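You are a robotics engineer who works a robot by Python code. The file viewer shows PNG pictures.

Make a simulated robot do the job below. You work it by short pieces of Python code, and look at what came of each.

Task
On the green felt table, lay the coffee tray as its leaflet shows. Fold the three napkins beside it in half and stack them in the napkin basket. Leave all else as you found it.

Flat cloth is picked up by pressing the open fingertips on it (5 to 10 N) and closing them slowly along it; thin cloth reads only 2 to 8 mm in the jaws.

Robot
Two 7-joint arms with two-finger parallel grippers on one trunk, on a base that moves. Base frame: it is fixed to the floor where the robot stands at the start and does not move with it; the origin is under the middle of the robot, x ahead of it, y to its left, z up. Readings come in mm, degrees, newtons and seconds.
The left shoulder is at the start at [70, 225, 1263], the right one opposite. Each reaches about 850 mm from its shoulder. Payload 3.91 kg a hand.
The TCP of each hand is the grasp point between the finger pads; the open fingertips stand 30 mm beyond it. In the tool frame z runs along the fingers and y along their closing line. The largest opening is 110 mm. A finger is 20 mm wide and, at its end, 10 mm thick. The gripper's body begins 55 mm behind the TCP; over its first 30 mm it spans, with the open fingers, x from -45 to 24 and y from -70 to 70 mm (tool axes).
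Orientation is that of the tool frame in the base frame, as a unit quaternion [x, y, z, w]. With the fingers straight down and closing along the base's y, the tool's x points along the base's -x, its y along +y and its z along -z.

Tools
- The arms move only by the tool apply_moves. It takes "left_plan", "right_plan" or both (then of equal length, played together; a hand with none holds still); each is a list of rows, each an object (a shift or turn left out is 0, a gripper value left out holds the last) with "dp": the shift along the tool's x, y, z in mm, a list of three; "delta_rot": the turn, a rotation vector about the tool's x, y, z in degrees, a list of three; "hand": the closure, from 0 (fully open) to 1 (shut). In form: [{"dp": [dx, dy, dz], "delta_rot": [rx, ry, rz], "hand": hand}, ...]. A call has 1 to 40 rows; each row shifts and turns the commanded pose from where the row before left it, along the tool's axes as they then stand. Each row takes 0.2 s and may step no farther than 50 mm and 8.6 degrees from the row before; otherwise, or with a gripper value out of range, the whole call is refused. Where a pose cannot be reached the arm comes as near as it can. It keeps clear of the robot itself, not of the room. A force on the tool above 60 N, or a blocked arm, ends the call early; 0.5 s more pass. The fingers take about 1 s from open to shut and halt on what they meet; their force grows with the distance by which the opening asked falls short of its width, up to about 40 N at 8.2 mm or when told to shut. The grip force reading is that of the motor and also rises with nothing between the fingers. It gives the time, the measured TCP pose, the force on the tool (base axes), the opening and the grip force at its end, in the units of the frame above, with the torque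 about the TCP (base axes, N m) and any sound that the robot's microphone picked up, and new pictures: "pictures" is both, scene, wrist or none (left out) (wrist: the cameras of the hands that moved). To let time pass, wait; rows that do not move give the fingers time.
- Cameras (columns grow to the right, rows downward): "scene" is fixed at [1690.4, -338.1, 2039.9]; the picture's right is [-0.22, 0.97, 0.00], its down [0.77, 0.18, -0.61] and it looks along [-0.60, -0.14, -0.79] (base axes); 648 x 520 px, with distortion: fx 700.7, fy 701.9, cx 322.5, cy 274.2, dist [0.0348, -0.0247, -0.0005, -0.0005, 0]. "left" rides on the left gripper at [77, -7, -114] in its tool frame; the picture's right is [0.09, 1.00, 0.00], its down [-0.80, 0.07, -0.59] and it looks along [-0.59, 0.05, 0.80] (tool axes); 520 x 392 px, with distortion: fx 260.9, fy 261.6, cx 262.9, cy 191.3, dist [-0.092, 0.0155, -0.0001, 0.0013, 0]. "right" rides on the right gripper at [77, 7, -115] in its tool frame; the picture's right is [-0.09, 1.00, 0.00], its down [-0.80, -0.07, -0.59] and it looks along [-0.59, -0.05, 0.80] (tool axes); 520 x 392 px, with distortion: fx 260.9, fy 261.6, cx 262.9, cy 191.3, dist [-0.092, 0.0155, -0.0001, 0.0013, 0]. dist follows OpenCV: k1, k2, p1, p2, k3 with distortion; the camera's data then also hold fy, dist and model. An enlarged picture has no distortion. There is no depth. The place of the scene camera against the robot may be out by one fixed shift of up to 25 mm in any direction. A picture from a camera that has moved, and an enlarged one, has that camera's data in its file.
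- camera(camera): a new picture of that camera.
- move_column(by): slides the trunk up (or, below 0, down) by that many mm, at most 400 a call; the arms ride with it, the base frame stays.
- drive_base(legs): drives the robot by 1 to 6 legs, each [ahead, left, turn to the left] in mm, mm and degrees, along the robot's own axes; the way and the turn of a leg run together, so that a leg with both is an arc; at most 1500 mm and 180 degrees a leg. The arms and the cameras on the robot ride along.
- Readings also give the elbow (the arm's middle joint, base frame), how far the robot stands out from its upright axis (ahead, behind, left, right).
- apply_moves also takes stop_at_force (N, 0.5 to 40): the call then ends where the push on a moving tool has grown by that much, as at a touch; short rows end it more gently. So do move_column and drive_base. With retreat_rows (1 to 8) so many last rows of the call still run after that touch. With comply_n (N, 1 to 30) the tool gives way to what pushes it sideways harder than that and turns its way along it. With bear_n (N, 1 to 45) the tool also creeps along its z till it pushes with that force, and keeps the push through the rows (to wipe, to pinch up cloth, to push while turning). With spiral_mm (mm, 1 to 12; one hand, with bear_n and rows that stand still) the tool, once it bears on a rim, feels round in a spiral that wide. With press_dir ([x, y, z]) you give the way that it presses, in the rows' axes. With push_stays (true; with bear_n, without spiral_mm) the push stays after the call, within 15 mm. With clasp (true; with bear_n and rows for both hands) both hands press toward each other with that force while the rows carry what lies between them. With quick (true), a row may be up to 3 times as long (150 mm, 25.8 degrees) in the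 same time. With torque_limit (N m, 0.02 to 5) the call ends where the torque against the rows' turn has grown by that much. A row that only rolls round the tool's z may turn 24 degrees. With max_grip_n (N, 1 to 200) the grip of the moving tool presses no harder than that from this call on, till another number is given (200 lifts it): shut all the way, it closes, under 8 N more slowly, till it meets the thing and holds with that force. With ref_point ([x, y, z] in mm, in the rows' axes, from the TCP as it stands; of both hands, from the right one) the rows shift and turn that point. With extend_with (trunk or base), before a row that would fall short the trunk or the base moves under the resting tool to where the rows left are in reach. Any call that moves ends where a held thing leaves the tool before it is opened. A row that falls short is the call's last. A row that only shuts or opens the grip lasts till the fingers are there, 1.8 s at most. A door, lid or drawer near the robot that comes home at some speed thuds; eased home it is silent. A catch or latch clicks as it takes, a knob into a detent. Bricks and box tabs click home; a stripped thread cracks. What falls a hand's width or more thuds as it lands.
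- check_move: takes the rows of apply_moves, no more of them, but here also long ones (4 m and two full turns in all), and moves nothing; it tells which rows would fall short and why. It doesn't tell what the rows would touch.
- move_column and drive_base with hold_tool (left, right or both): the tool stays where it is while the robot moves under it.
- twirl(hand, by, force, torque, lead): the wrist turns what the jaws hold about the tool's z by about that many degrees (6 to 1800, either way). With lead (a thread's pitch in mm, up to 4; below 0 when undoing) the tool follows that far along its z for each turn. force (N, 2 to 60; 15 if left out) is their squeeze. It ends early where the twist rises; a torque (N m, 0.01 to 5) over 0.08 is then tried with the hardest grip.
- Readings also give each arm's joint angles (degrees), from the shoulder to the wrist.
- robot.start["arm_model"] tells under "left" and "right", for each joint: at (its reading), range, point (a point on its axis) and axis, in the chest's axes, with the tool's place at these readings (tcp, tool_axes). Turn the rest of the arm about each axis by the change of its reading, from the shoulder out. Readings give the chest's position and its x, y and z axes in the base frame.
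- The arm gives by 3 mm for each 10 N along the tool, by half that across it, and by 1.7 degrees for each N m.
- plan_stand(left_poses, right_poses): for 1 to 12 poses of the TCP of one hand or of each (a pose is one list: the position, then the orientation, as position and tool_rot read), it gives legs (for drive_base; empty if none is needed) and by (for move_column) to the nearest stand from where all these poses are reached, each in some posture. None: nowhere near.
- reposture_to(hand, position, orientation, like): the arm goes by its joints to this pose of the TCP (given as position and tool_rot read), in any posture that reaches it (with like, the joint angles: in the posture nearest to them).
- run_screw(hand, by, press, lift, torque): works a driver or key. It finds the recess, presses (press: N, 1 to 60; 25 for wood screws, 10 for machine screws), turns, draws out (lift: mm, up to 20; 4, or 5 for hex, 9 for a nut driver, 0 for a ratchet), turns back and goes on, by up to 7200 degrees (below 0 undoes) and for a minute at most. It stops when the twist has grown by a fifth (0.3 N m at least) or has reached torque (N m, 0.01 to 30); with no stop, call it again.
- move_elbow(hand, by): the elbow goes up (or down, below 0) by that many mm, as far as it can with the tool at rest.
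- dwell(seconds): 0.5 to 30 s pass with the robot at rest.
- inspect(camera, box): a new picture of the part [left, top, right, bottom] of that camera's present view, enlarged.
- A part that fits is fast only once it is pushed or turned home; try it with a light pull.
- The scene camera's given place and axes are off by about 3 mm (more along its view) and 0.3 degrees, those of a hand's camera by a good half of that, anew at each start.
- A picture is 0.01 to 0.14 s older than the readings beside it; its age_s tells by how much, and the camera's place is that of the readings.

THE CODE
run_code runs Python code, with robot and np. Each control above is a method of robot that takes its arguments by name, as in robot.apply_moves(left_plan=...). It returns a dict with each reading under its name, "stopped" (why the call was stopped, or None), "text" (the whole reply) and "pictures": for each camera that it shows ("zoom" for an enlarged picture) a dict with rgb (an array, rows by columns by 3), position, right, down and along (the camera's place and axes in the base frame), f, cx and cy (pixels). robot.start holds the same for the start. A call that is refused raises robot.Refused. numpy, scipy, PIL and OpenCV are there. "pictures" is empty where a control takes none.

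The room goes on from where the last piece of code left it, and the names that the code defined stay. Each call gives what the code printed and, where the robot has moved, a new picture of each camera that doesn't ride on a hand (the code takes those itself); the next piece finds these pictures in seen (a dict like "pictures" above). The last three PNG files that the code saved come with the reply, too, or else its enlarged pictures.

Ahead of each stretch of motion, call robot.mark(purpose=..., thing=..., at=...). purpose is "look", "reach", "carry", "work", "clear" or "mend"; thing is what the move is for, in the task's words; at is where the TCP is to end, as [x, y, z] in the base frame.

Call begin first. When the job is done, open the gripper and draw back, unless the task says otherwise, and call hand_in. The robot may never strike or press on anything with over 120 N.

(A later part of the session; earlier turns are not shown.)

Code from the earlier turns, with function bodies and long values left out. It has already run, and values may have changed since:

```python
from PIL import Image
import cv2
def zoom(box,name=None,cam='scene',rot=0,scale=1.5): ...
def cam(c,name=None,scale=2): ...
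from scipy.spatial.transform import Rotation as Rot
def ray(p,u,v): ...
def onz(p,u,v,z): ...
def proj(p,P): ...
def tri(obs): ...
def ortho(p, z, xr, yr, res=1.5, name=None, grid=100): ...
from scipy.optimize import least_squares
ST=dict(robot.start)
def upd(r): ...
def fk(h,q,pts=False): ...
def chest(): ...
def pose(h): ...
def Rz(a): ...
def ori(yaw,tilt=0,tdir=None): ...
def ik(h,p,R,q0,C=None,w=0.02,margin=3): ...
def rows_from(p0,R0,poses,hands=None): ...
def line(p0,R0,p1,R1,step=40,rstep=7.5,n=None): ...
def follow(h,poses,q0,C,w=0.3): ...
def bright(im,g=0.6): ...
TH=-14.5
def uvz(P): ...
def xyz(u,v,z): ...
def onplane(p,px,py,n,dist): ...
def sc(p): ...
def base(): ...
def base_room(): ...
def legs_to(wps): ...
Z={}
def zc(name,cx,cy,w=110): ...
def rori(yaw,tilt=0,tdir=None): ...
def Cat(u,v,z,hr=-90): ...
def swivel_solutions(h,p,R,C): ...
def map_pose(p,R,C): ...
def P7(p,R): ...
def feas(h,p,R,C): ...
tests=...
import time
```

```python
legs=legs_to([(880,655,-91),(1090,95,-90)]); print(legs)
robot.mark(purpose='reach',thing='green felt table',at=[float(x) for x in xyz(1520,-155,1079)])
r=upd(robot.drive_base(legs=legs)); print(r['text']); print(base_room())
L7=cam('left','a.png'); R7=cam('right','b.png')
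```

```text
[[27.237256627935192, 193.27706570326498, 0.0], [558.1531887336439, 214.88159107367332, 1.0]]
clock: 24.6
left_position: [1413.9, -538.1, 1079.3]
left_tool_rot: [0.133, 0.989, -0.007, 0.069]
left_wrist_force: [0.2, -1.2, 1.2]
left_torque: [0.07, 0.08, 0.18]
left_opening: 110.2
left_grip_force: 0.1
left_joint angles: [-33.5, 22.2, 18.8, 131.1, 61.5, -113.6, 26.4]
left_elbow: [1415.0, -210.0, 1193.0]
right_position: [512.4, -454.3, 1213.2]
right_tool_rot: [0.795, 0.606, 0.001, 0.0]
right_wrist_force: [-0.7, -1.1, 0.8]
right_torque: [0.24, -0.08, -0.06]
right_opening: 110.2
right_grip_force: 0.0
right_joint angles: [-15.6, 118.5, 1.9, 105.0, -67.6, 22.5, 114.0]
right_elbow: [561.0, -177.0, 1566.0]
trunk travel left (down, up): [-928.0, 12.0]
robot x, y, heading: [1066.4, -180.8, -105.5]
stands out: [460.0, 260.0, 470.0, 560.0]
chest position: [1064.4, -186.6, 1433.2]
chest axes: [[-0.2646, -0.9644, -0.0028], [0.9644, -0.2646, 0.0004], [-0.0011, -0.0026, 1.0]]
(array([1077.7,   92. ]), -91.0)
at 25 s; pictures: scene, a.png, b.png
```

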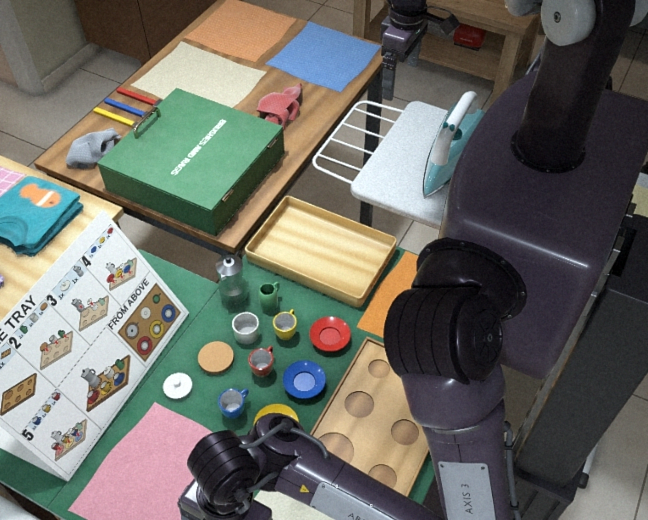

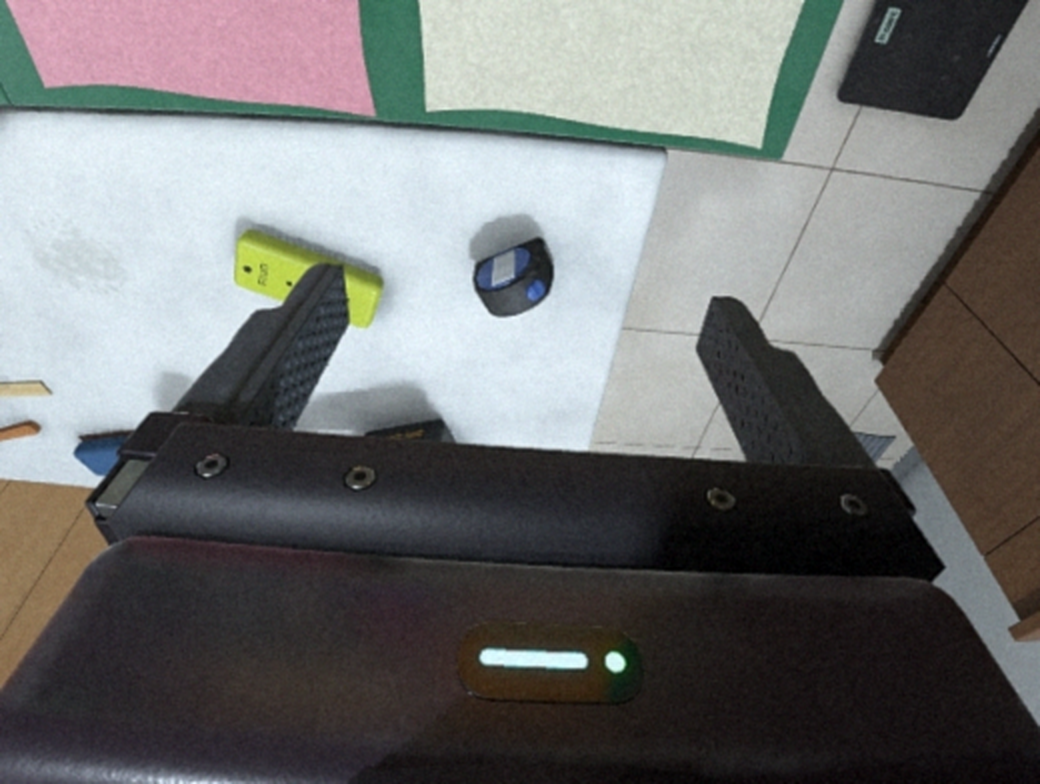

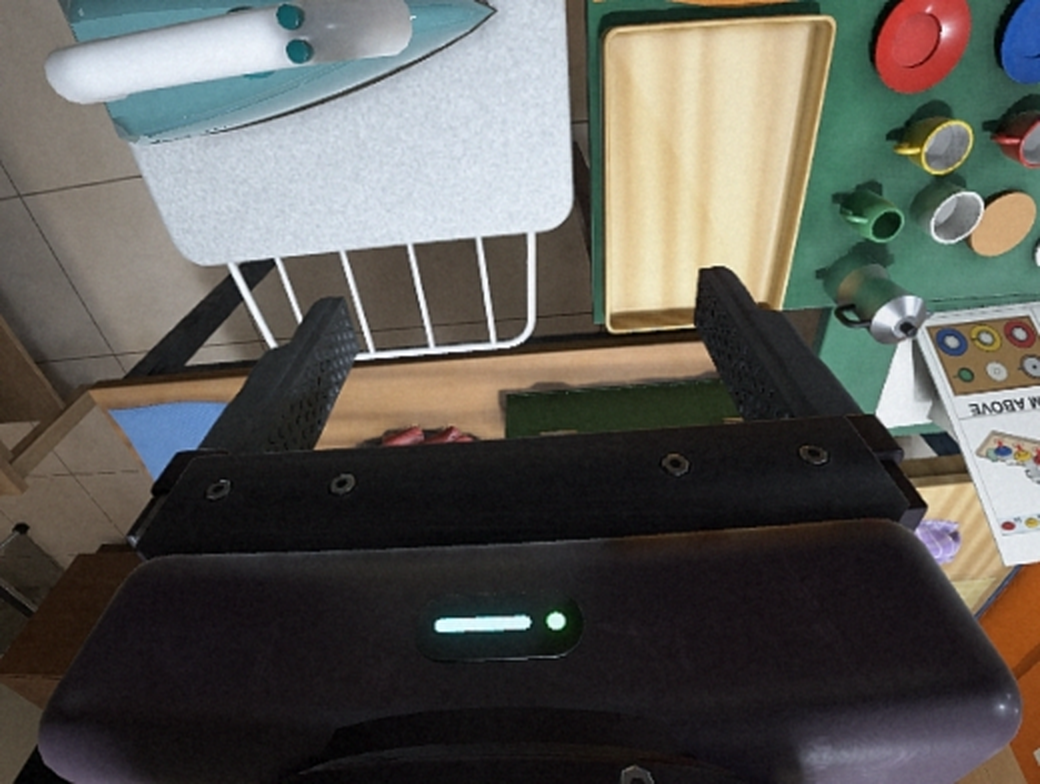

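```python
def Q(R): return [float(x) for x in Rot.from_matrix(R).as_quat()]
def fl(p): return [float(x) for x in p]
tp=xyz(930,-400,1150); tR=rori(-10)
q,e=ik('right',tp,tR,[20,0,-2,85,-30,-100,-44],w=0.1); print(q,e)
robot.mark(purpose='reach',thing='green jug',at=fl(tp))
r=upd(robot.reposture_to(hand='right',position=fl(tp),orientation=Q(tR),like=fl(q))); print(r['text'])
R8=cam('right','a.png')
```

```text
[  12.7   -2.9  -10.3  108.6   -1.1 -112.   -69.2] 39.35818499786044
clock: 29.9
left_position: [1415.1, -537.8, 1079.1]
left_tool_rot: [0.132, 0.989, -0.008, 0.068]
left_wrist_force: [-0.3, -1.0, 0.7]
left_torque: [0.02, 0.03, 0.04]
left_opening: 110.2
left_grip_force: 0.0
left_joint angles: [-33.7, 22.2, 18.9, 131.3, 61.6, -113.7, 26.4]
left_elbow: [1416.0, -209.0, 1193.0]
right_position: [799.8, -619.3, 1150.8]
right_tool_rot: [0.215, 0.977, 0.002, -0.001]
right_wrist_force: [-1.2, -0.1, 1.0]
right_torque: [0.08, -0.33, 0.03]
right_opening: 110.2
right_grip_force: 0.1
right_joint angles: [104.3, 32.0, -112.5, 97.4, -74.0, 10.2, 73.8]
right_elbow: [624.0, -402.0, 1491.0]
trunk travel left (down, up): [-928.0, 12.0]
robot x, y, heading: [1066.4, -180.8, -105.5]
stands out: [560.0, 260.0, 470.0, 440.0]
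chest position: [1065.8, -187.1, 1432.5]
chest axes: [[-0.2646, -0.9643, -0.0028], [0.9643, -0.2646, -0.0006], [-0.0001, -0.0029, 1.0]]
at 30 s; pictures: scene, a.png
```

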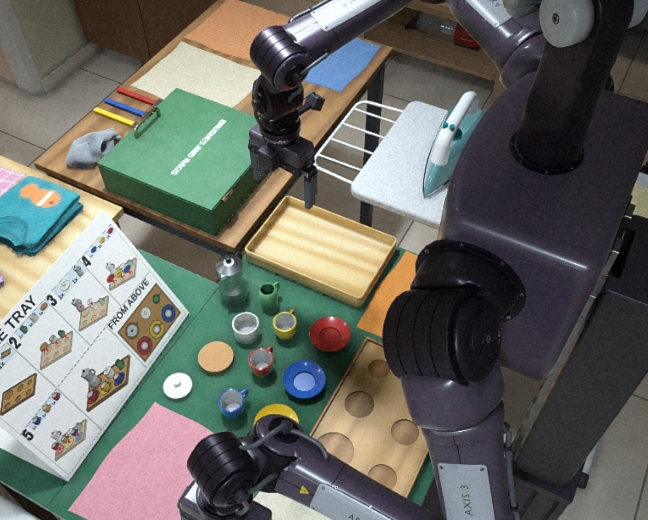

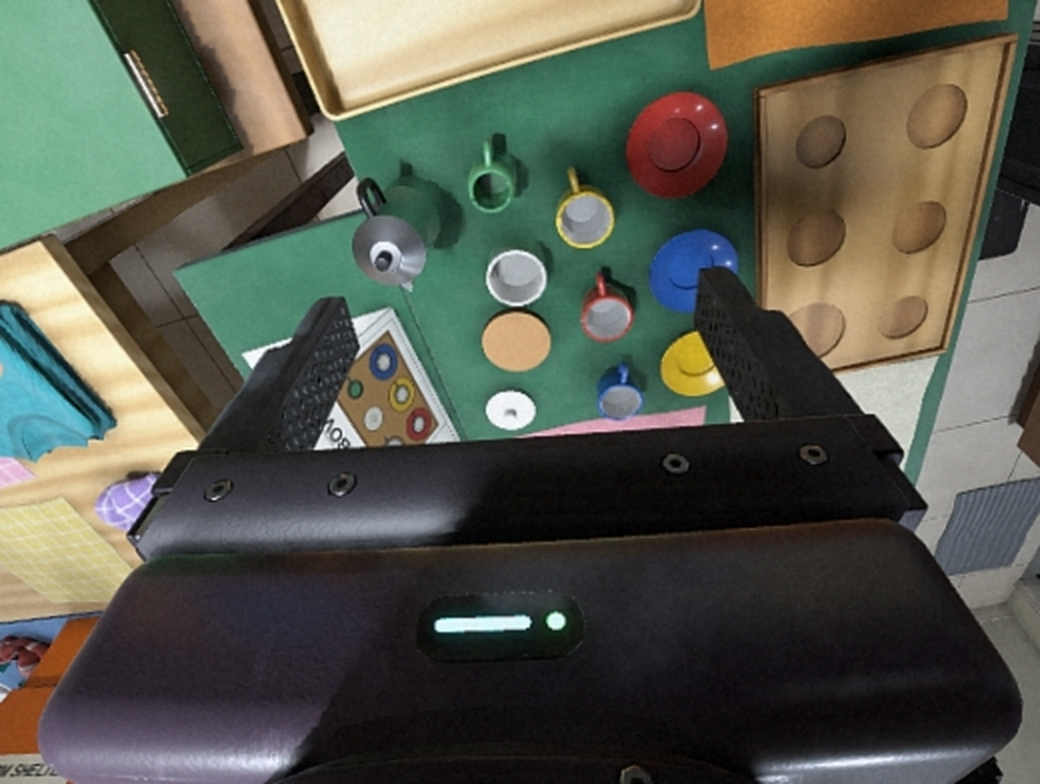

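```python
VIEWS=[]
def addview(p,camn,tag):
    v=dict(p); v['cam']=camn; v['tag']=tag
    if camn!='scene': v['tool']=pose(camn)
    else: v['st']={h:(pose(h),ST[h+'_opening']) for h in('left','right')}
    VIEWS.append(v); return v
def wz(camn,cx,cy,w,tag):
    W,H=(648,520) if camn=='scene' else (520,392)
    h=w*H/W; l=min(max(cx-w/2,0),W-w); t=min(max(cy-h/2,0),H-h)
    return addview(zoom([l,t,l+w,t+h],cam=camn),camn,tag)
for n,p in Z.items():
    v=dict(p); v['cam']='scene'; v['tag']='s_'+n; VIEWS.append(v)
for tag,(a,b_,w) in dict(A=(220,110,130),B=(315,90,130),C=(290,175,130),D=(440,70,150),E=(435,150,150)).items(): wz('right',a,b_,w,'r8'+tag)
sg=wz('scene',283,165,110,'s_grip8')
def V_(tag): return [v for v in VIEWS if v['tag']==tag][-1]
def show(tags,name,s=1.5,cols=2,ims=None):
    ims=ims if ims is not None else [V_(t)['rgb'] for t in tags]
    ims=[cv2.resize(i,None,fx=s,fy=s,interpolation=cv2.INTER_CUBIC) if s!=1 else i for i in ims]
    H=max(i.shape[0] for i in ims);W=max(i.shape[1] for i in ims);rows=(len(ims)+cols-1)//cols
    M=np.zeros((rows*H,min(cols,len(ims))*W,3),np.uint8)
    for k,i in enumerate(ims): M[(k//cols)*H:(k//cols)*H+i.shape[0],(k%cols)*W:(k%cols)*W+i.shape[1]]=i
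    Image.fromarray(M).save(name)
show(['r8A','r8B','r8C','r8D'],'a.png',s=1.3); show(['s_grip8'],'b.png',s=2)
print({k:(np.round(np.array(v),5).tolist() if k not in('rgb','tool','cam','tag') else '') for k,v in V_('r8A').items()})
```

```text
{'position': [733.6, -580.8, 1264.4], 'right': [0.4977, 0.8673, 0.0037], 'down': [0.6983, -0.4031, 0.5915], 'along': [0.5145, -0.2918, -0.8063], 'f': 991.1, 'cx': 430.7, 'cy': 514.1, 'age_s': 0.111, 'rgb': '', 'cam': '', 'tag': '', 'tool': ''}
at 30 s; pictures: a.png, b.png
```

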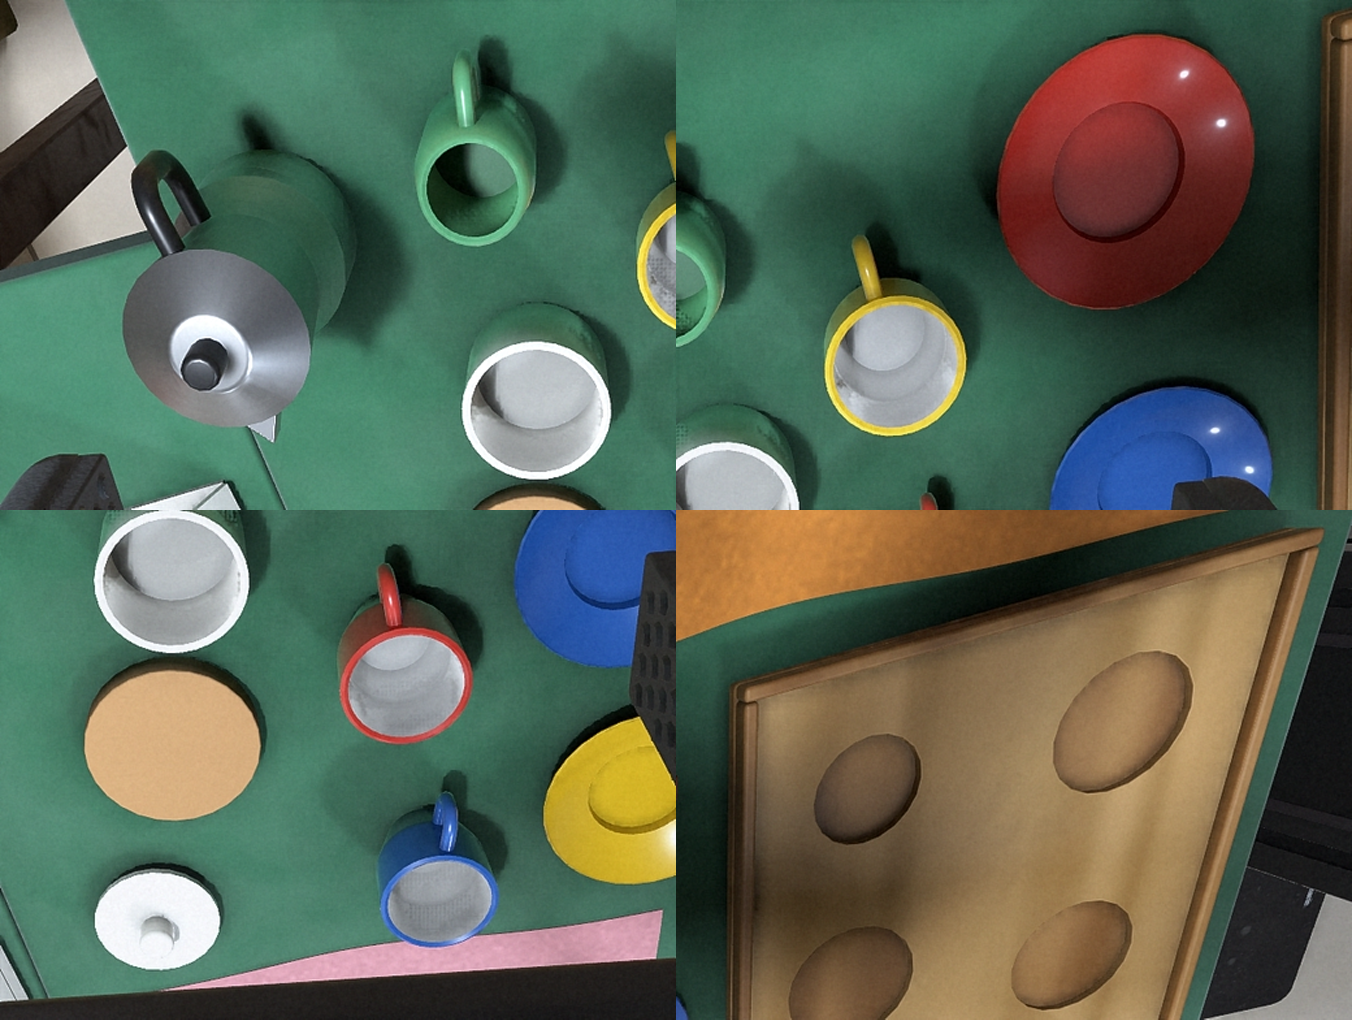

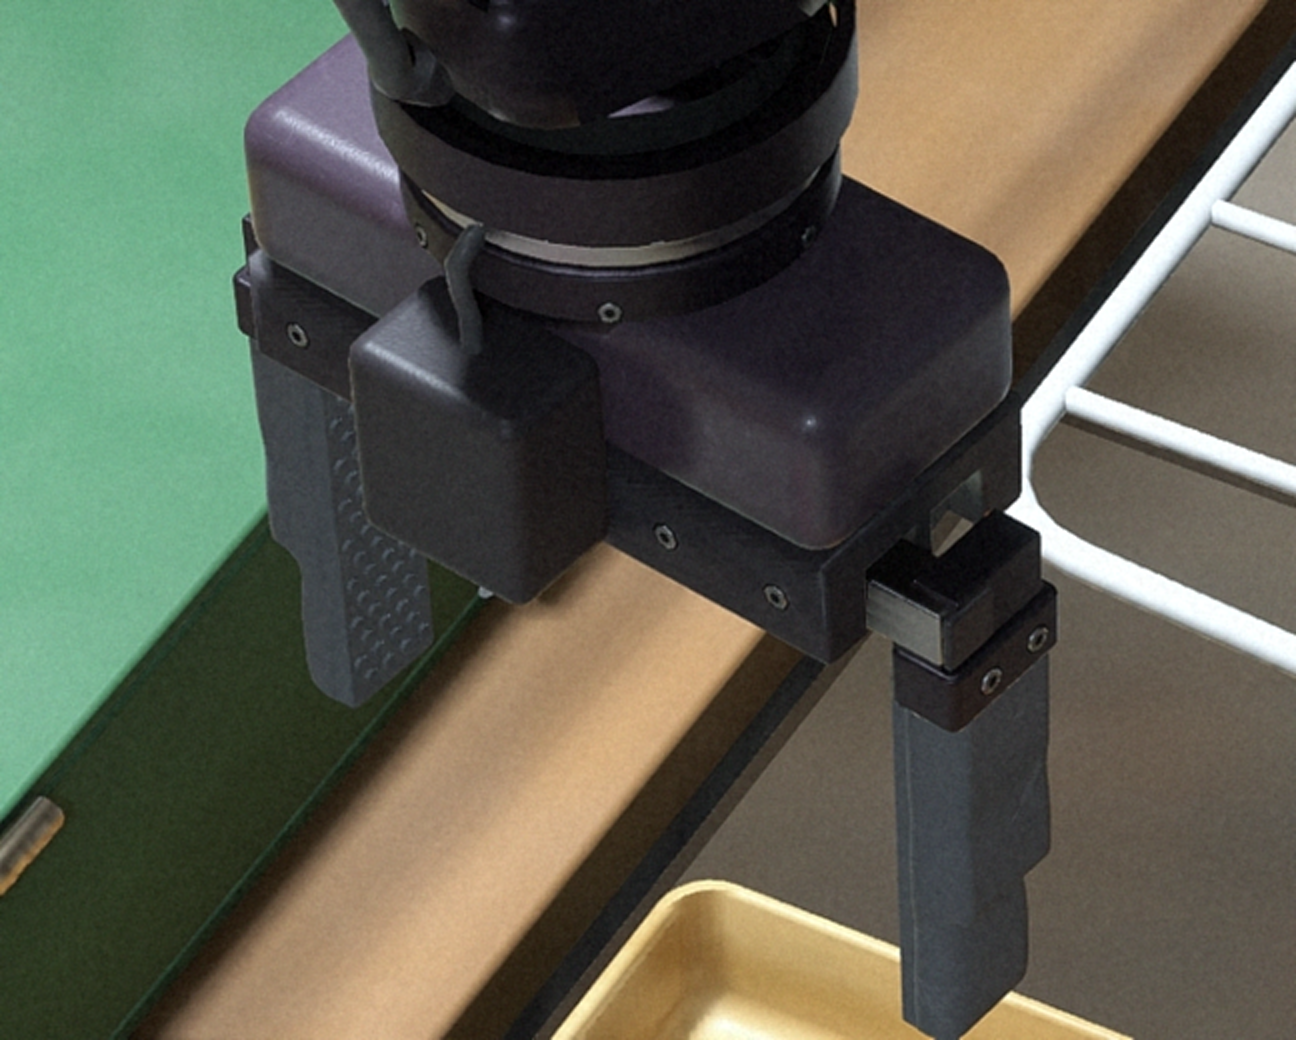

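```python
robot.mark(purpose='reach',thing='green jug',at=fl(pose('right')[0]-[0,0,180]))
r=upd(robot.move_column(by=-180)); print(r['text'])
R9=addview(cam('right','a.png'),'right','r9'); L9=addview(cam('left','b.png'),'left','l9')
```

```text
clock: 32.6
left_position: [1414.8, -537.0, 899.8]
left_tool_rot: [0.132, 0.989, -0.008, 0.068]
left_wrist_force: [-1.7, -1.1, 2.4]
left_torque: [0.14, -0.14, 0.22]
left_opening: 110.2
left_grip_force: 0.1
left_joint angles: [-33.7, 22.1, 18.9, 131.3, 61.4, -113.6, 26.5]
left_elbow: [1415.0, -209.0, 1014.0]
right_position: [799.9, -619.1, 971.1]
right_tool_rot: [0.214, 0.977, 0.002, -0.001]
right_wrist_force: [0.8, -1.3, 0.5]
right_torque: [0.25, 0.02, -0.11]
right_opening: 110.2
right_grip_force: 0.1
right_joint angles: [103.9, 32.0, -112.0, 97.2, -74.3, 9.9, 73.6]
right_elbow: [623.9, -402.0, 1310.0]
trunk travel left (down, up): [-748.0, 192.0]
robot x, y, heading: [1066.4, -180.8, -105.5]
stands out: [560.0, 260.0, 470.0, 440.0]
chest position: [1065.8, -186.3, 1253.2]
chest axes: [[-0.2646, -0.9643, -0.0026], [0.9643, -0.2646, -0.0006], [-0.0002, -0.0027, 1.0]]
at 33 s; pictures: scene, a.png, b.png
```

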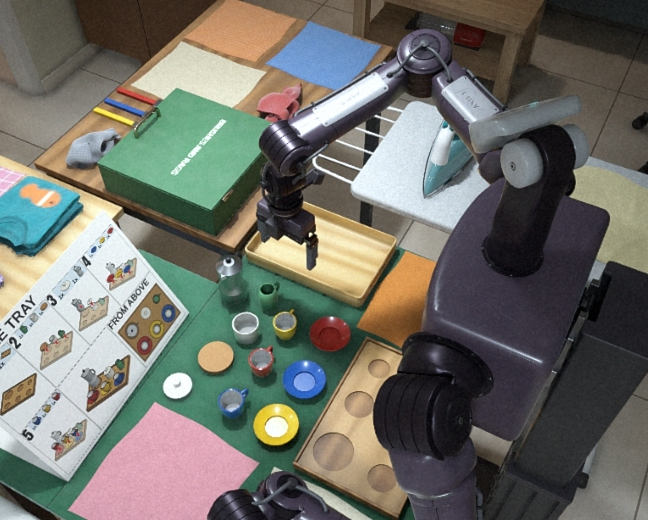

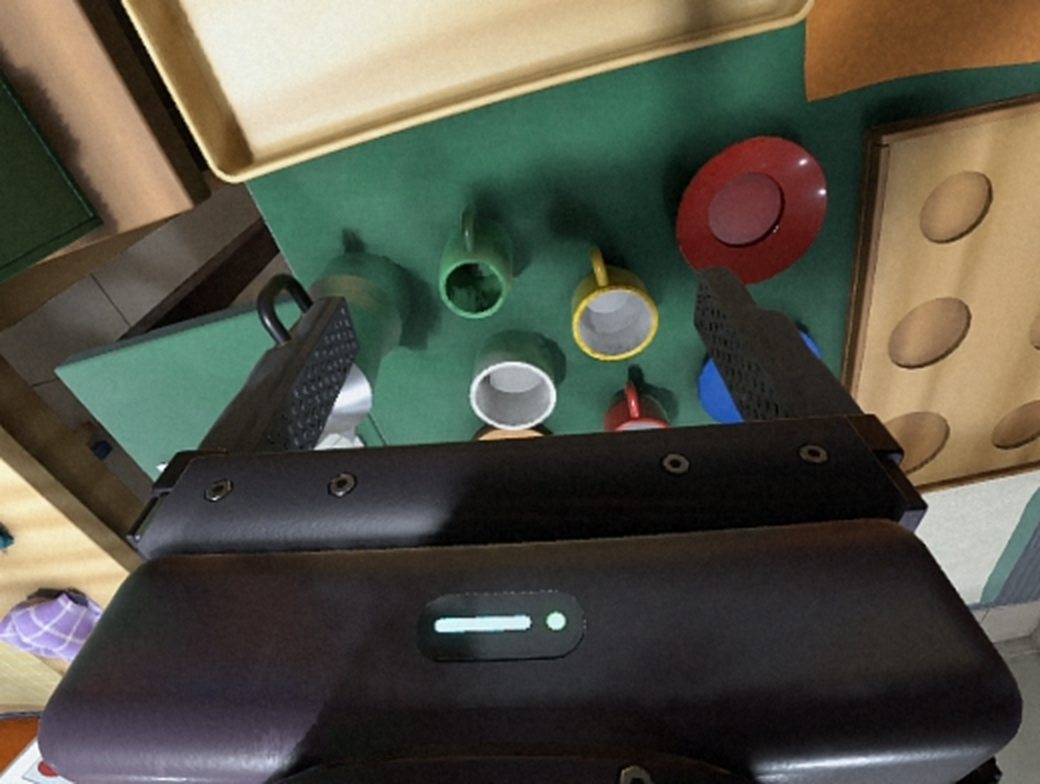

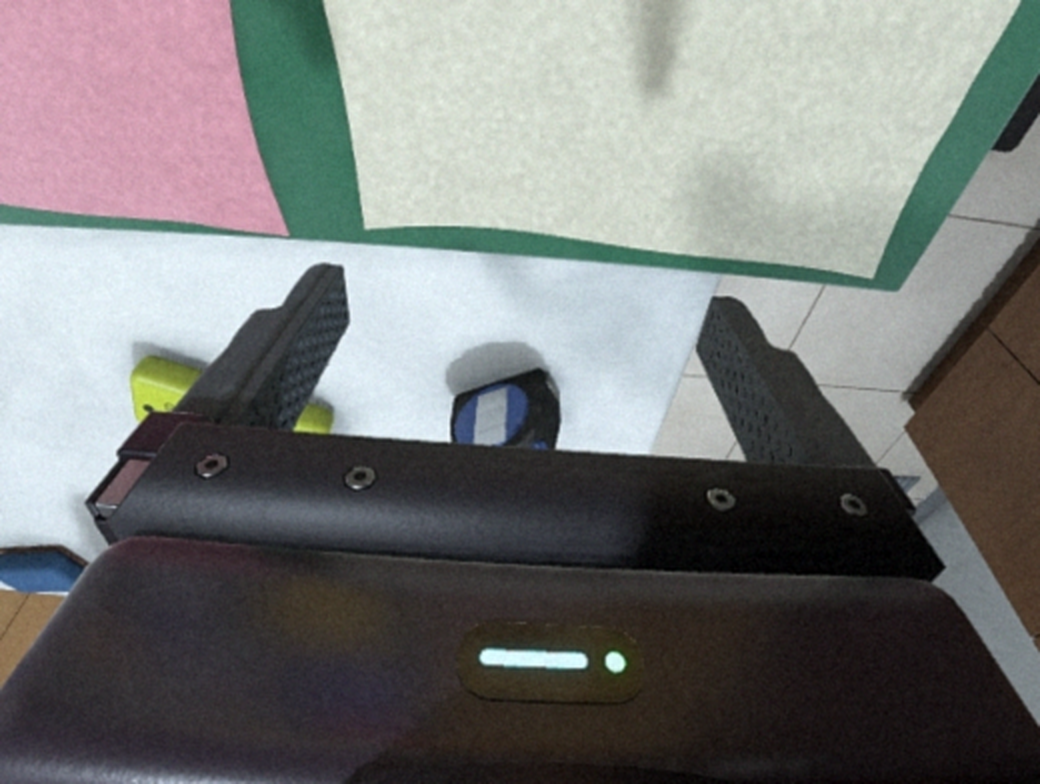

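```python
for tag,(a,b_,w) in dict(A=(270,160,150),B=(370,105,130),C=(465,135,150)).items(): wz('right',a,b_,w,'r9'+tag)
wz('right',150,180,110,'rfL'); wz('right',375,170,110,'rfR')
wz('left',150,170,110,'lfL'); wz('left',375,185,110,'lfR')
wz('scene',287,235,110,'s_grip9')
show(['rfL','rfR','lfL','lfR'],'a.png',s=1.5); show(['s_grip9'],'b.png',s=2); show(['r9A','r9B','r9C','r8E'],'c.png',s=1.3)
X,e=tri([(L7,426/2,110/2),(L9,364/2,229/2)]);print(uvz(X),e)
X,e=tri([(L7,761/2,148/2),(L9,873/2,277/2)]);print(uvz(X),e)
X,e=tri([(L7,375/2,115/2),(L9,289/2,235/2)]);print(uvz(X),e)
X,e=tri([(R8,711/2,68/2),(R9,808/2,100/2)]);print(uvz(X),e)
```

```text
[1532.  -239.5  784.8] [0.3, 0.3]
[1538.7   12.6  781. ] [0.2, 0.2]
[1538.8 -277.6  781.4] [0.6, 0.6]
[ 930.7 -238.5  777.4] [0.2, 0.2]
at 33 s; pictures: a.png, b.png, c.png
```

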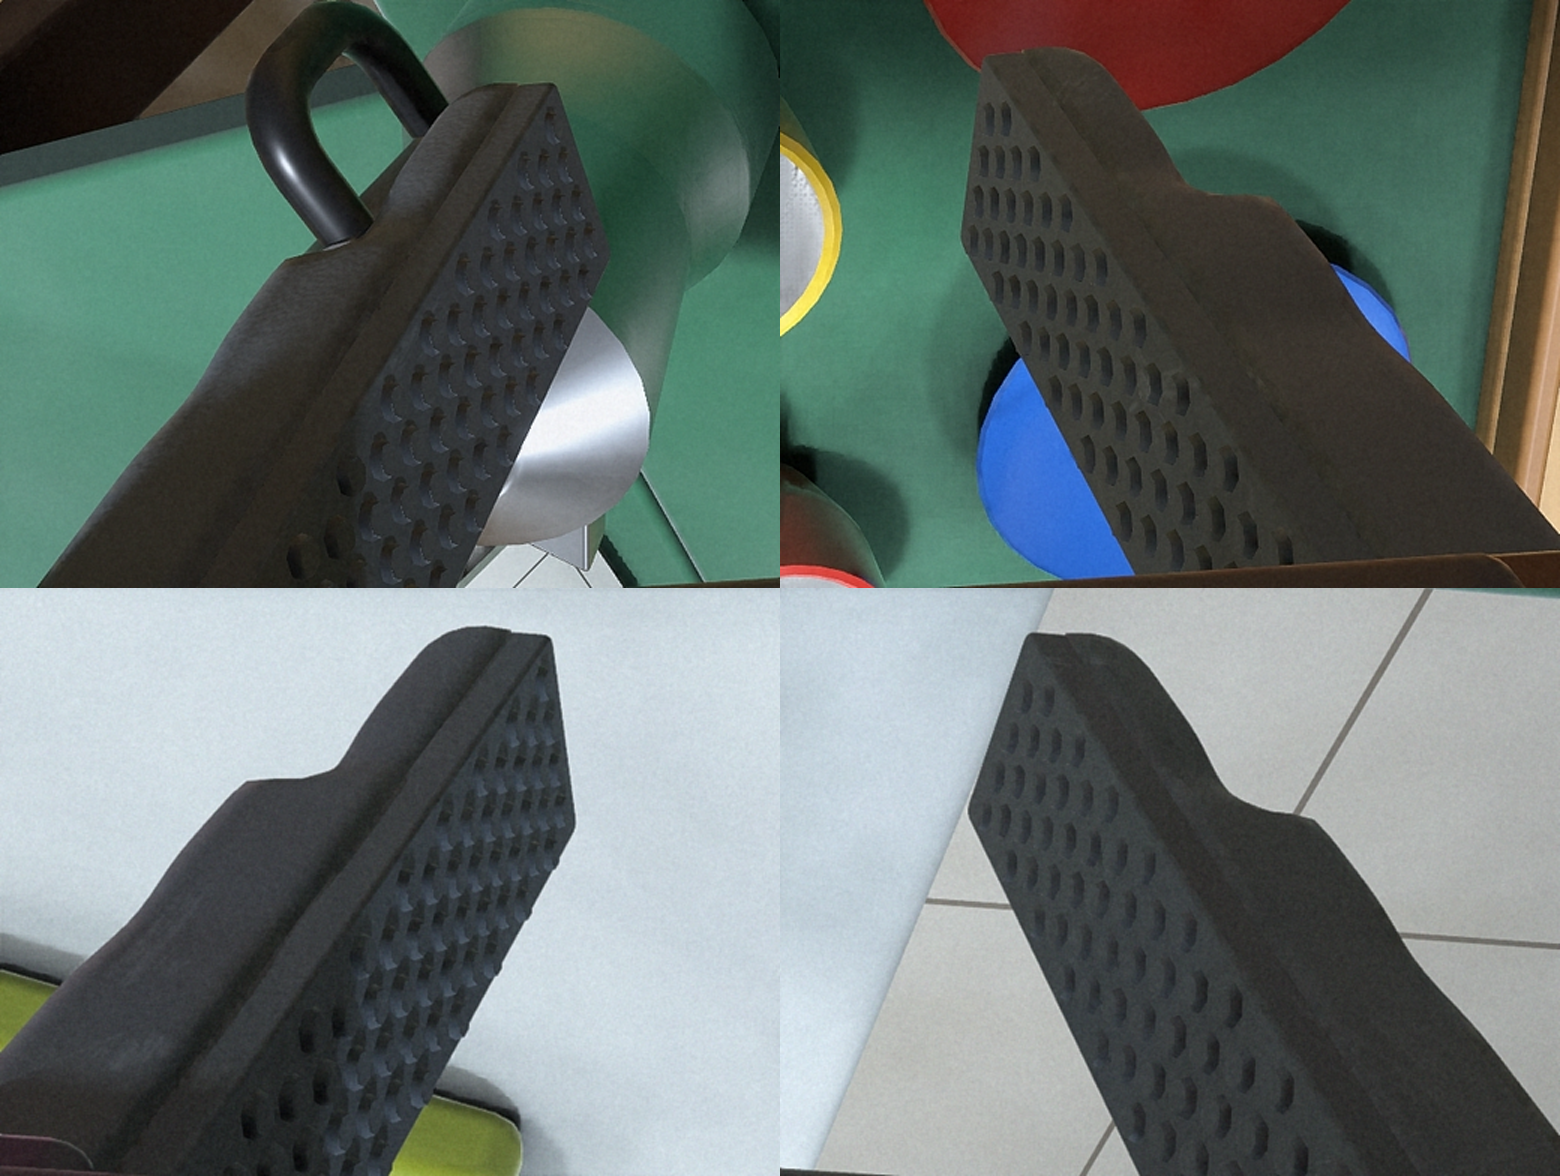

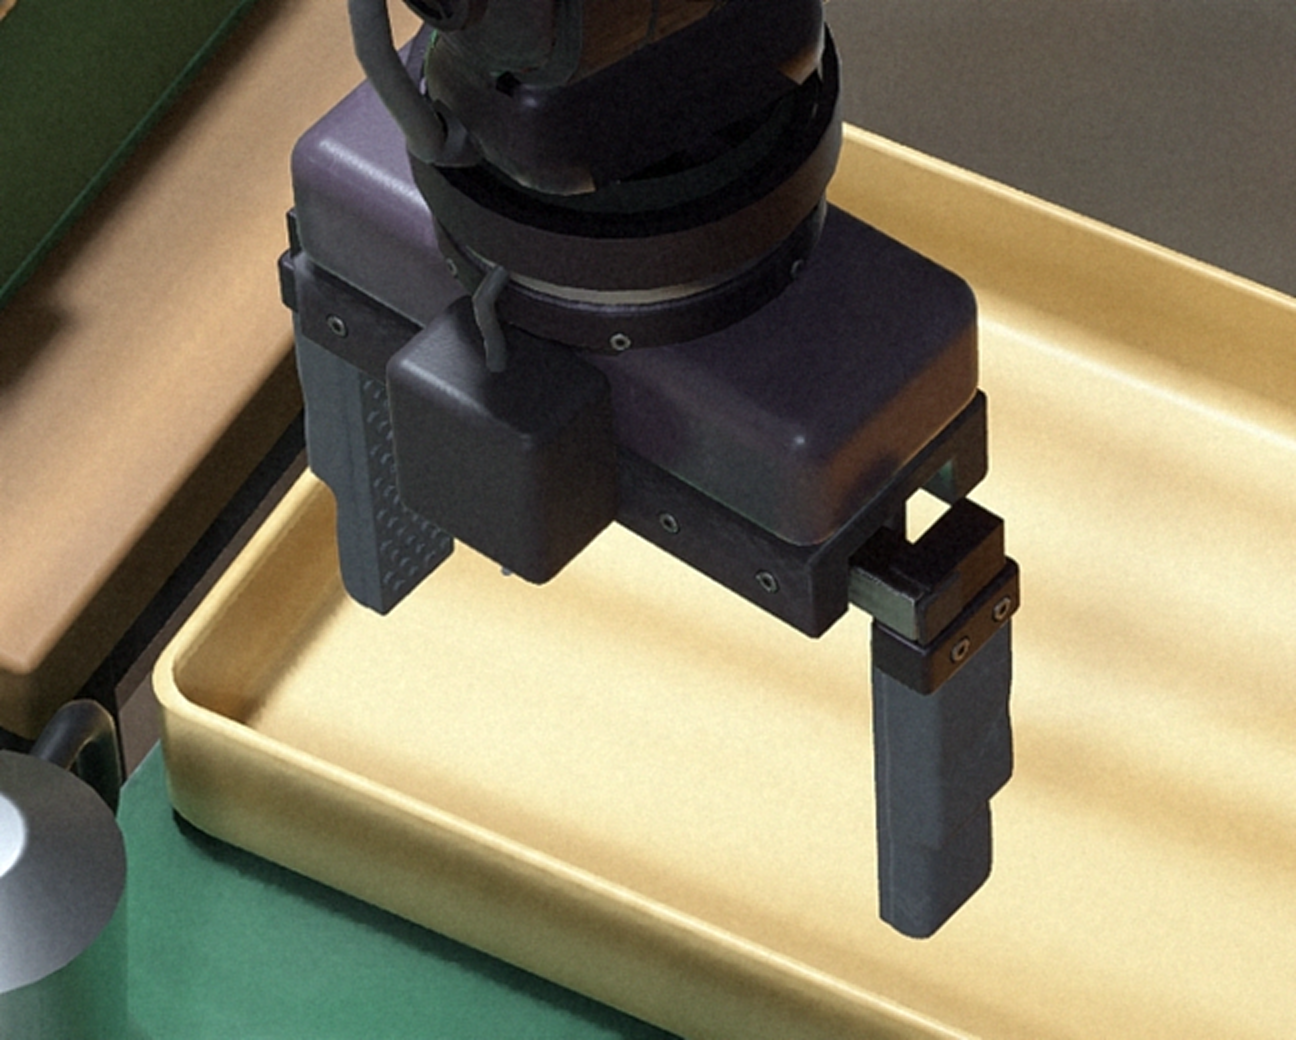

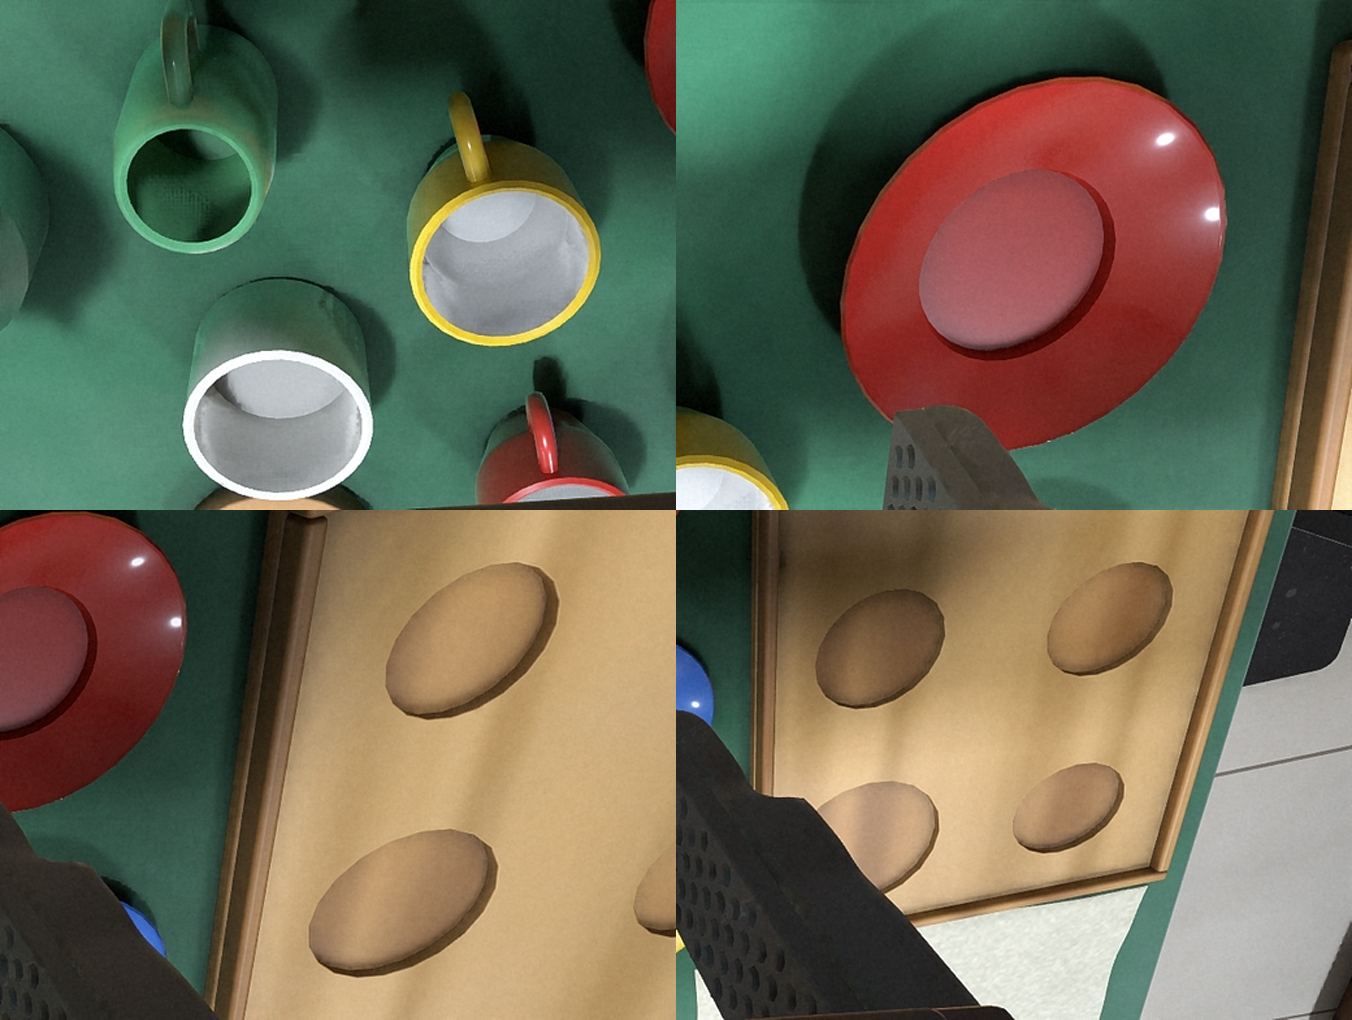

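```python
CAL={'scene':np.r_[-15.,-5,10,0,0,0],'right':np.zeros(6),'left':np.zeros(6)}
def cal(v,C=None):
    C=C or CAL; c=C[v['cam']]; q=dict(v)
    dR=Rot.from_rotvec(np.radians(c[3:])).as_matrix()
    if v['cam']=='scene': d=c[:3]
    else:
        Rt=v['tool'][1]; d=Rt@c[:3]; dR=Rt@dR@Rt.T
    q['position']=np.array(v['position'])+d
    for k in('right','down','along'): q[k]=dR@np.array(v[k])
    return q
def px(x,y,s): return ((x+.5)/s-.5,(y+.5)/s-.5)
FIX=[]  # (view, world point, pixel, sigma px)
def fing(tag,h,pt,xy,s,sig):
    v=V_(tag); p,R=v['tool'] if v['cam']!='scene' else v['st'][h][0]
    FIX.append((v,p+R@np.array(pt,float),px(*xy,s),sig))
Y=55.1
for tag,h,y,a,b_ in [('rfL','right',-Y,(556,83),(610,254)),('rfR','right',Y,(203,53),(180,243)),('lfL','left',-Y,(553,45),(577,237)),('lfR','left',Y,(246,44),(187,225))]:
    fing(tag,h,(10,y,30),a,1.5,3); fing(tag,h,(-10,y,30),b_,1.5,3)
for tag,ps in [('s_grip8',[(357,710),(435,642),(902,1020)]),('s_grip9',[(386,616),(454,551),(878,917)])]:
    for pt,xy in zip([(-10,-Y,30),(10,-Y,30),(-10,Y,30)],ps): fing(tag,'right',pt,xy,2,2.5)
OBS={'sugar':[('s_sugar',453,439,2),('r8A',536,410,1.3),('r9A',278,425,1.3)],
'ycup':[('s_sugar',916,421,2),('r8B',219,365,1.3),('r9A',506,263,1.3)],
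'rcup':[('s_sugar',635,859,2),('r8C',406,176,1.3)],
'jug':[('s_moka',873,569,2),('r8A',473,190,1.3),('r9A',190,186,1.3)],
'moka':[('s_moka',425,286,2),('r8A',217,338,1.3)],
'coaster':[('s_coaster',832,385,2),('r8C',172,235,1.3)],
'lid':[('s_coaster',384,725,2),('r8C',157,410,1.3)],
'bcup':[('s_coaster',1014,900,2),('r8C',440,391,1.3)]}
names=list(OBS)
X0=[tri([(cal(V_(t)),*px(a,b_,s)) for t,a,b_,s in OBS[n]])[0] for n in names]
PRI={'scene':np.r_[15,15,15,.3,.3,.3],'right':np.r_[1.5,1.5,1.5,.2,.2,.2],'left':np.r_[1.5,1.5,1.5,.2,.2,.2]}
def unp(x): return {'scene':x[:6],'right':x[6:12],'left':x[12:18]}
def res(x):
    C=unp(x); out=[C[k]/PRI[k] for k in C]
    for v,P,xy,sg in FIX: out.append((proj(cal(v,C),P)[0]-xy)/sg)
    for i,n in enumerate(names):
        for t,a,b_,s in OBS[n]: out.append((proj(cal(V_(t),C),x[18+3*i:21+3*i])[0]-px(a,b_,s))/2)
    return np.concatenate(out)
s=least_squares(res,np.r_[CAL['scene'],np.zeros(12),np.concatenate(X0)]); CAL=unp(s.x)
np.set_printoptions(precision=2)
print(CAL); print(s.fun[18:])
for i,n in enumerate(names): print(n,uvz(s.x[18+3*i:21+3*i]))
CEN={n:s.x[18+3*i:21+3*i] for i,n in enumerate(names)}
```

```text
{'scene': array([-11.98, -10.52,  14.62,   0.07,  -0.08,  -0.16]), 'right': array([ 1.96,  0.28, -2.94, -0.05,  0.05, -0.1 ]), 'left': array([-0.49, -0.55,  1.95,  0.11,  0.  , -0.11])}
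[-0.79 -0.79  0.4   1.29  0.39 -0.72  0.32  0.24  0.15 -0.41  0.53  1.24 -0.   -1.18 -0.82  0.3   0.02  0.02  0.73 -0.46 -0.62 -0.37 -0.45  0.6
  0.56 -0.1  -0.76 -0.06  0.1   0.09  0.3  -0.2  -0.36  0.21  0.13  0.04  0.32 -0.14 -0.35  0.18 -0.28 -0.06  0.32 -0.23  0.4   0.19  0.18 -0.04
 -0.46  0.22  0.14  0.08 -0.15  0.1   0.    0.   -0.    0.   -0.   -0.    0.   -0.   -0.04 -0.01  0.05 -0.04]
sugar [1052.55 -439.21  818.4 ]
ycup [1013.52 -365.65  822.84]
rcup [1115.2  -364.68  823.06]
jug [ 964.91 -435.6   835.79]
moka [ 974.99 -520.35  881.67]
coaster [1137.08 -463.53  789.23]
lid [1228.62 -496.79  786.07]
bcup [1221.99 -369.05  822.78]
at 33 s; pictures: none, as the robot has not moved
```

```python
from scipy.ndimage import map_coordinates, gaussian_filter
def circ(c,r,n=72):
    a=np.arange(n)*2*np.pi/n; return np.array(c)+r*np.stack([np.cos(a),np.sin(a),0*a],1)
def edges(v,c,r,band=1.5,n=72,thr=4):
    q=cal(v); 
    if 'blur' not in v: v['blur']=gaussian_filter(v['rgb'].astype(float),(1,1,0))
    im=v['blur']; H,W=im.shape[:2]; out=[]
    rs=np.arange(-band,band+1e-6,0.05)
    for a in np.arange(n)*2*np.pi/n:
        P=np.array(c)+np.outer(r+rs,[np.cos(a),np.sin(a),0]); uv=proj(q,P)
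        if uv.min()<2 or uv[:,0].max()>W-3 or uv[:,1].max()>H-3: continue
        pr=np.stack([map_coordinates(im[...,k],[uv[:,1],uv[:,0]],order=3,prefilter=False) for k in range(3)],1)
        g=np.linalg.norm(np.gradient(pr,axis=0),axis=1)/np.linalg.norm(uv[1]-uv[0]); k=g.argmax()
        if 1<k<len(rs)-2 and g[k]>thr: out.append(uv[k])
    return np.array(out)
def rays(q,uv):
    uv=np.atleast_2d(uv)
    if 'dist' in q and q['dist'] is not None:
        K=np.array([[q['f'],0,q['cx']],[0,q['fy'],q['cy']],[0,0,1.]])
        xy=cv2.undistortPointsIter(uv.reshape(-1,1,2).astype(float),K,np.array(q['dist'],float),None,None,(3,50,1e-9))[:,0]
    else: xy=(uv-[q['cx'],q['cy']])/q['f']
    return np.outer(xy[:,0],q['right'])+np.outer(xy[:,1],q['down'])+q['along']
def back(q,uv,z):
    d=rays(q,uv); o=np.array(q['position']); return o+d*((z-o[2])/d[:,2])[:,None]
def fitcirc(tags,c,r,band=1.5,fixz=False,it=3,thr=4):
    x=np.r_[c,r]
    for k in range(it):
        E=[(V_(t),edges(V_(t),x[:3],x[3],band if k==0 else min(band,1.2),thr=thr)) for t in tags]; E=[(v,e) for v,e in E if len(e)>5]
        Qs=[(cal(v),e) for v,e in E]
        def f(y):
            z=c[2] if fixz else y[2]
            return np.concatenate([np.linalg.norm(back(q,e,z)[:,:2]-y[:2],axis=1)-y[3] for q,e in Qs]+[[0.001*(y[2]-c[2])]])
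        s=least_squares(f,x,loss='cauchy',f_scale=0.25); x=s.x
    return x,np.median(np.abs(s.fun)),E
def draw(v,circs=(),pts=(),s=1.5,col=(255,0,255)):
    im=cv2.resize(v['rgb'],None,fx=s,fy=s,interpolation=cv2.INTER_CUBIC); q=cal(v)
    for x in circs:
        for p in proj(q,circ(x[:3],x[3],48)):
            cv2.circle(im,(int(round((p[0]+.5)*s-.5)),int(round((p[1]+.5)*s-.5))),1,col,-1)
    for P in pts:
        p=proj(q,P)[0]; cv2.drawMarker(im,(int(round((p[0]+.5)*s-.5)),int(round((p[1]+.5)*s-.5))),(0,255,255),0,9,1)
    return im
CIR={}
spec={'sugar':(['s_sugar','r8A','r9A'],CEN['sugar'],30.3,1.5),'sugar_in':(['s_sugar','r8A','r9A'],CEN['sugar'],27,1.5),
'ycup':(['s_sugar','r8B','r9A'],CEN['ycup'],23.3,1.5),'rcup':(['s_sugar','r8C'],CEN['rcup'],23.3,1.5),'bcup':(['s_coaster','r8C'],CEN['bcup'],23.3,1.5),
'jug':(['s_moka','r8A','r9A'],CEN['jug'],16,1.5),'moka':(['s_moka','r8A'],CEN['moka'],30.5,2),'coaster':(['s_coaster','r8C'],CEN['coaster'],39,2),'lid':(['s_coaster','r8C'],CEN['lid'],30.5,1.5),
'rs':(['s_saucers','r8B','r9B'],xyz(978,-276,792),45,4),'bs':(['s_saucers','r8B','r8C'],xyz(1101,-274,792),45,4),'ys':(['s_ysaucer','r8C'],xyz(1214,-275,792),45,4),
'pJug':(['s_trayA','r8D','r9C'],xyz(1006,-149,789),22.5,4),'pSugar':(['s_trayB','r8E','r9C'],xyz(1097,-151,789),30,4),'pCoaster':(['s_trayC','r8E'],xyz(1211,-151,789),40,4),
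'pBlue':(['s_trayA','r8D'],xyz(1007,-44,789),27,4),'pYellow':(['s_trayB','r8E'],xyz(1110,-46,789),27,4),'pRed':(['s_trayD','r8E'],xyz(1214,-47,789),27,4)}
EE={}
for n,(tags,c,r,band) in spec.items():
    x,e,E=fitcirc(tags,c,r,band,thr=2); CIR[n]=x; EE[n]=E; print(n,uvz(x[:3]),round(x[3],2),round(e,2),[len(k[1]) for k in E])
cs=list(CIR.values())
show(None,'a.png',s=1,ims=[draw(V_(t),cs,s=1.2) for t in('s_sugar','s_saucers','s_trayB','s_trayC')])
show(None,'b.png',s=1,ims=[draw(V_(t),cs,s=1.3) for t in('r9A','r9B','r9C','r8E')])
```

```text
sugar [1052.89 -439.26  817.41] 29.3 0.27 [50, 36, 48]
sugar_in [1052.86 -439.3   819.6 ] 27.94 0.13 [72, 72, 72]
ycup [1013.61 -365.14  821.46] 23.51 0.25 [59, 60, 62]
rcup [1115.28 -365.    823.61] 21.93 0.14 [72, 72]
bcup [1222.44 -369.08  820.83] 23.55 0.24 [54, 61]
jug [ 965.   -435.83  835.81] 14.87 0.1 [72, 72, 72]
moka [ 975.49 -520.17  883.03] 28.89 0.07 [72, 72]
coaster [1137.39 -463.48  790.86] 36.72 0.12 [72, 72]
lid [1228.88 -496.81  787.12] 28.97 0.08 [72, 72]
rs [ 980.81 -275.98  795.31] 43.79 0.19 [72, 72, 66]
bs [1102.4  -272.8   795.16] 43.83 0.22 [72, 38, 26]
ys [1214.8  -274.34  795.05] 44.02 0.11 [72, 39]
pJug [1007.99 -148.88  789.42] 22.46 0.12 [50, 72, 72]
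pSugar [1099.78 -150.24  789.33] 29.37 0.16 [59, 72, 72]
pCoaster [1211.06 -151.04  789.36] 38.93 0.18 [72, 42]
pBlue [1008.46  -44.08  789.79] 26.98 0.13 [72, 48]
pYellow [1113.03  -46.64  789.55] 26.95 0.14 [44, 72]
pRed [1216.44  -46.79  789.79] 27.03 0.12 [72, 37]
at 33 s; pictures: a.png, b.png
```

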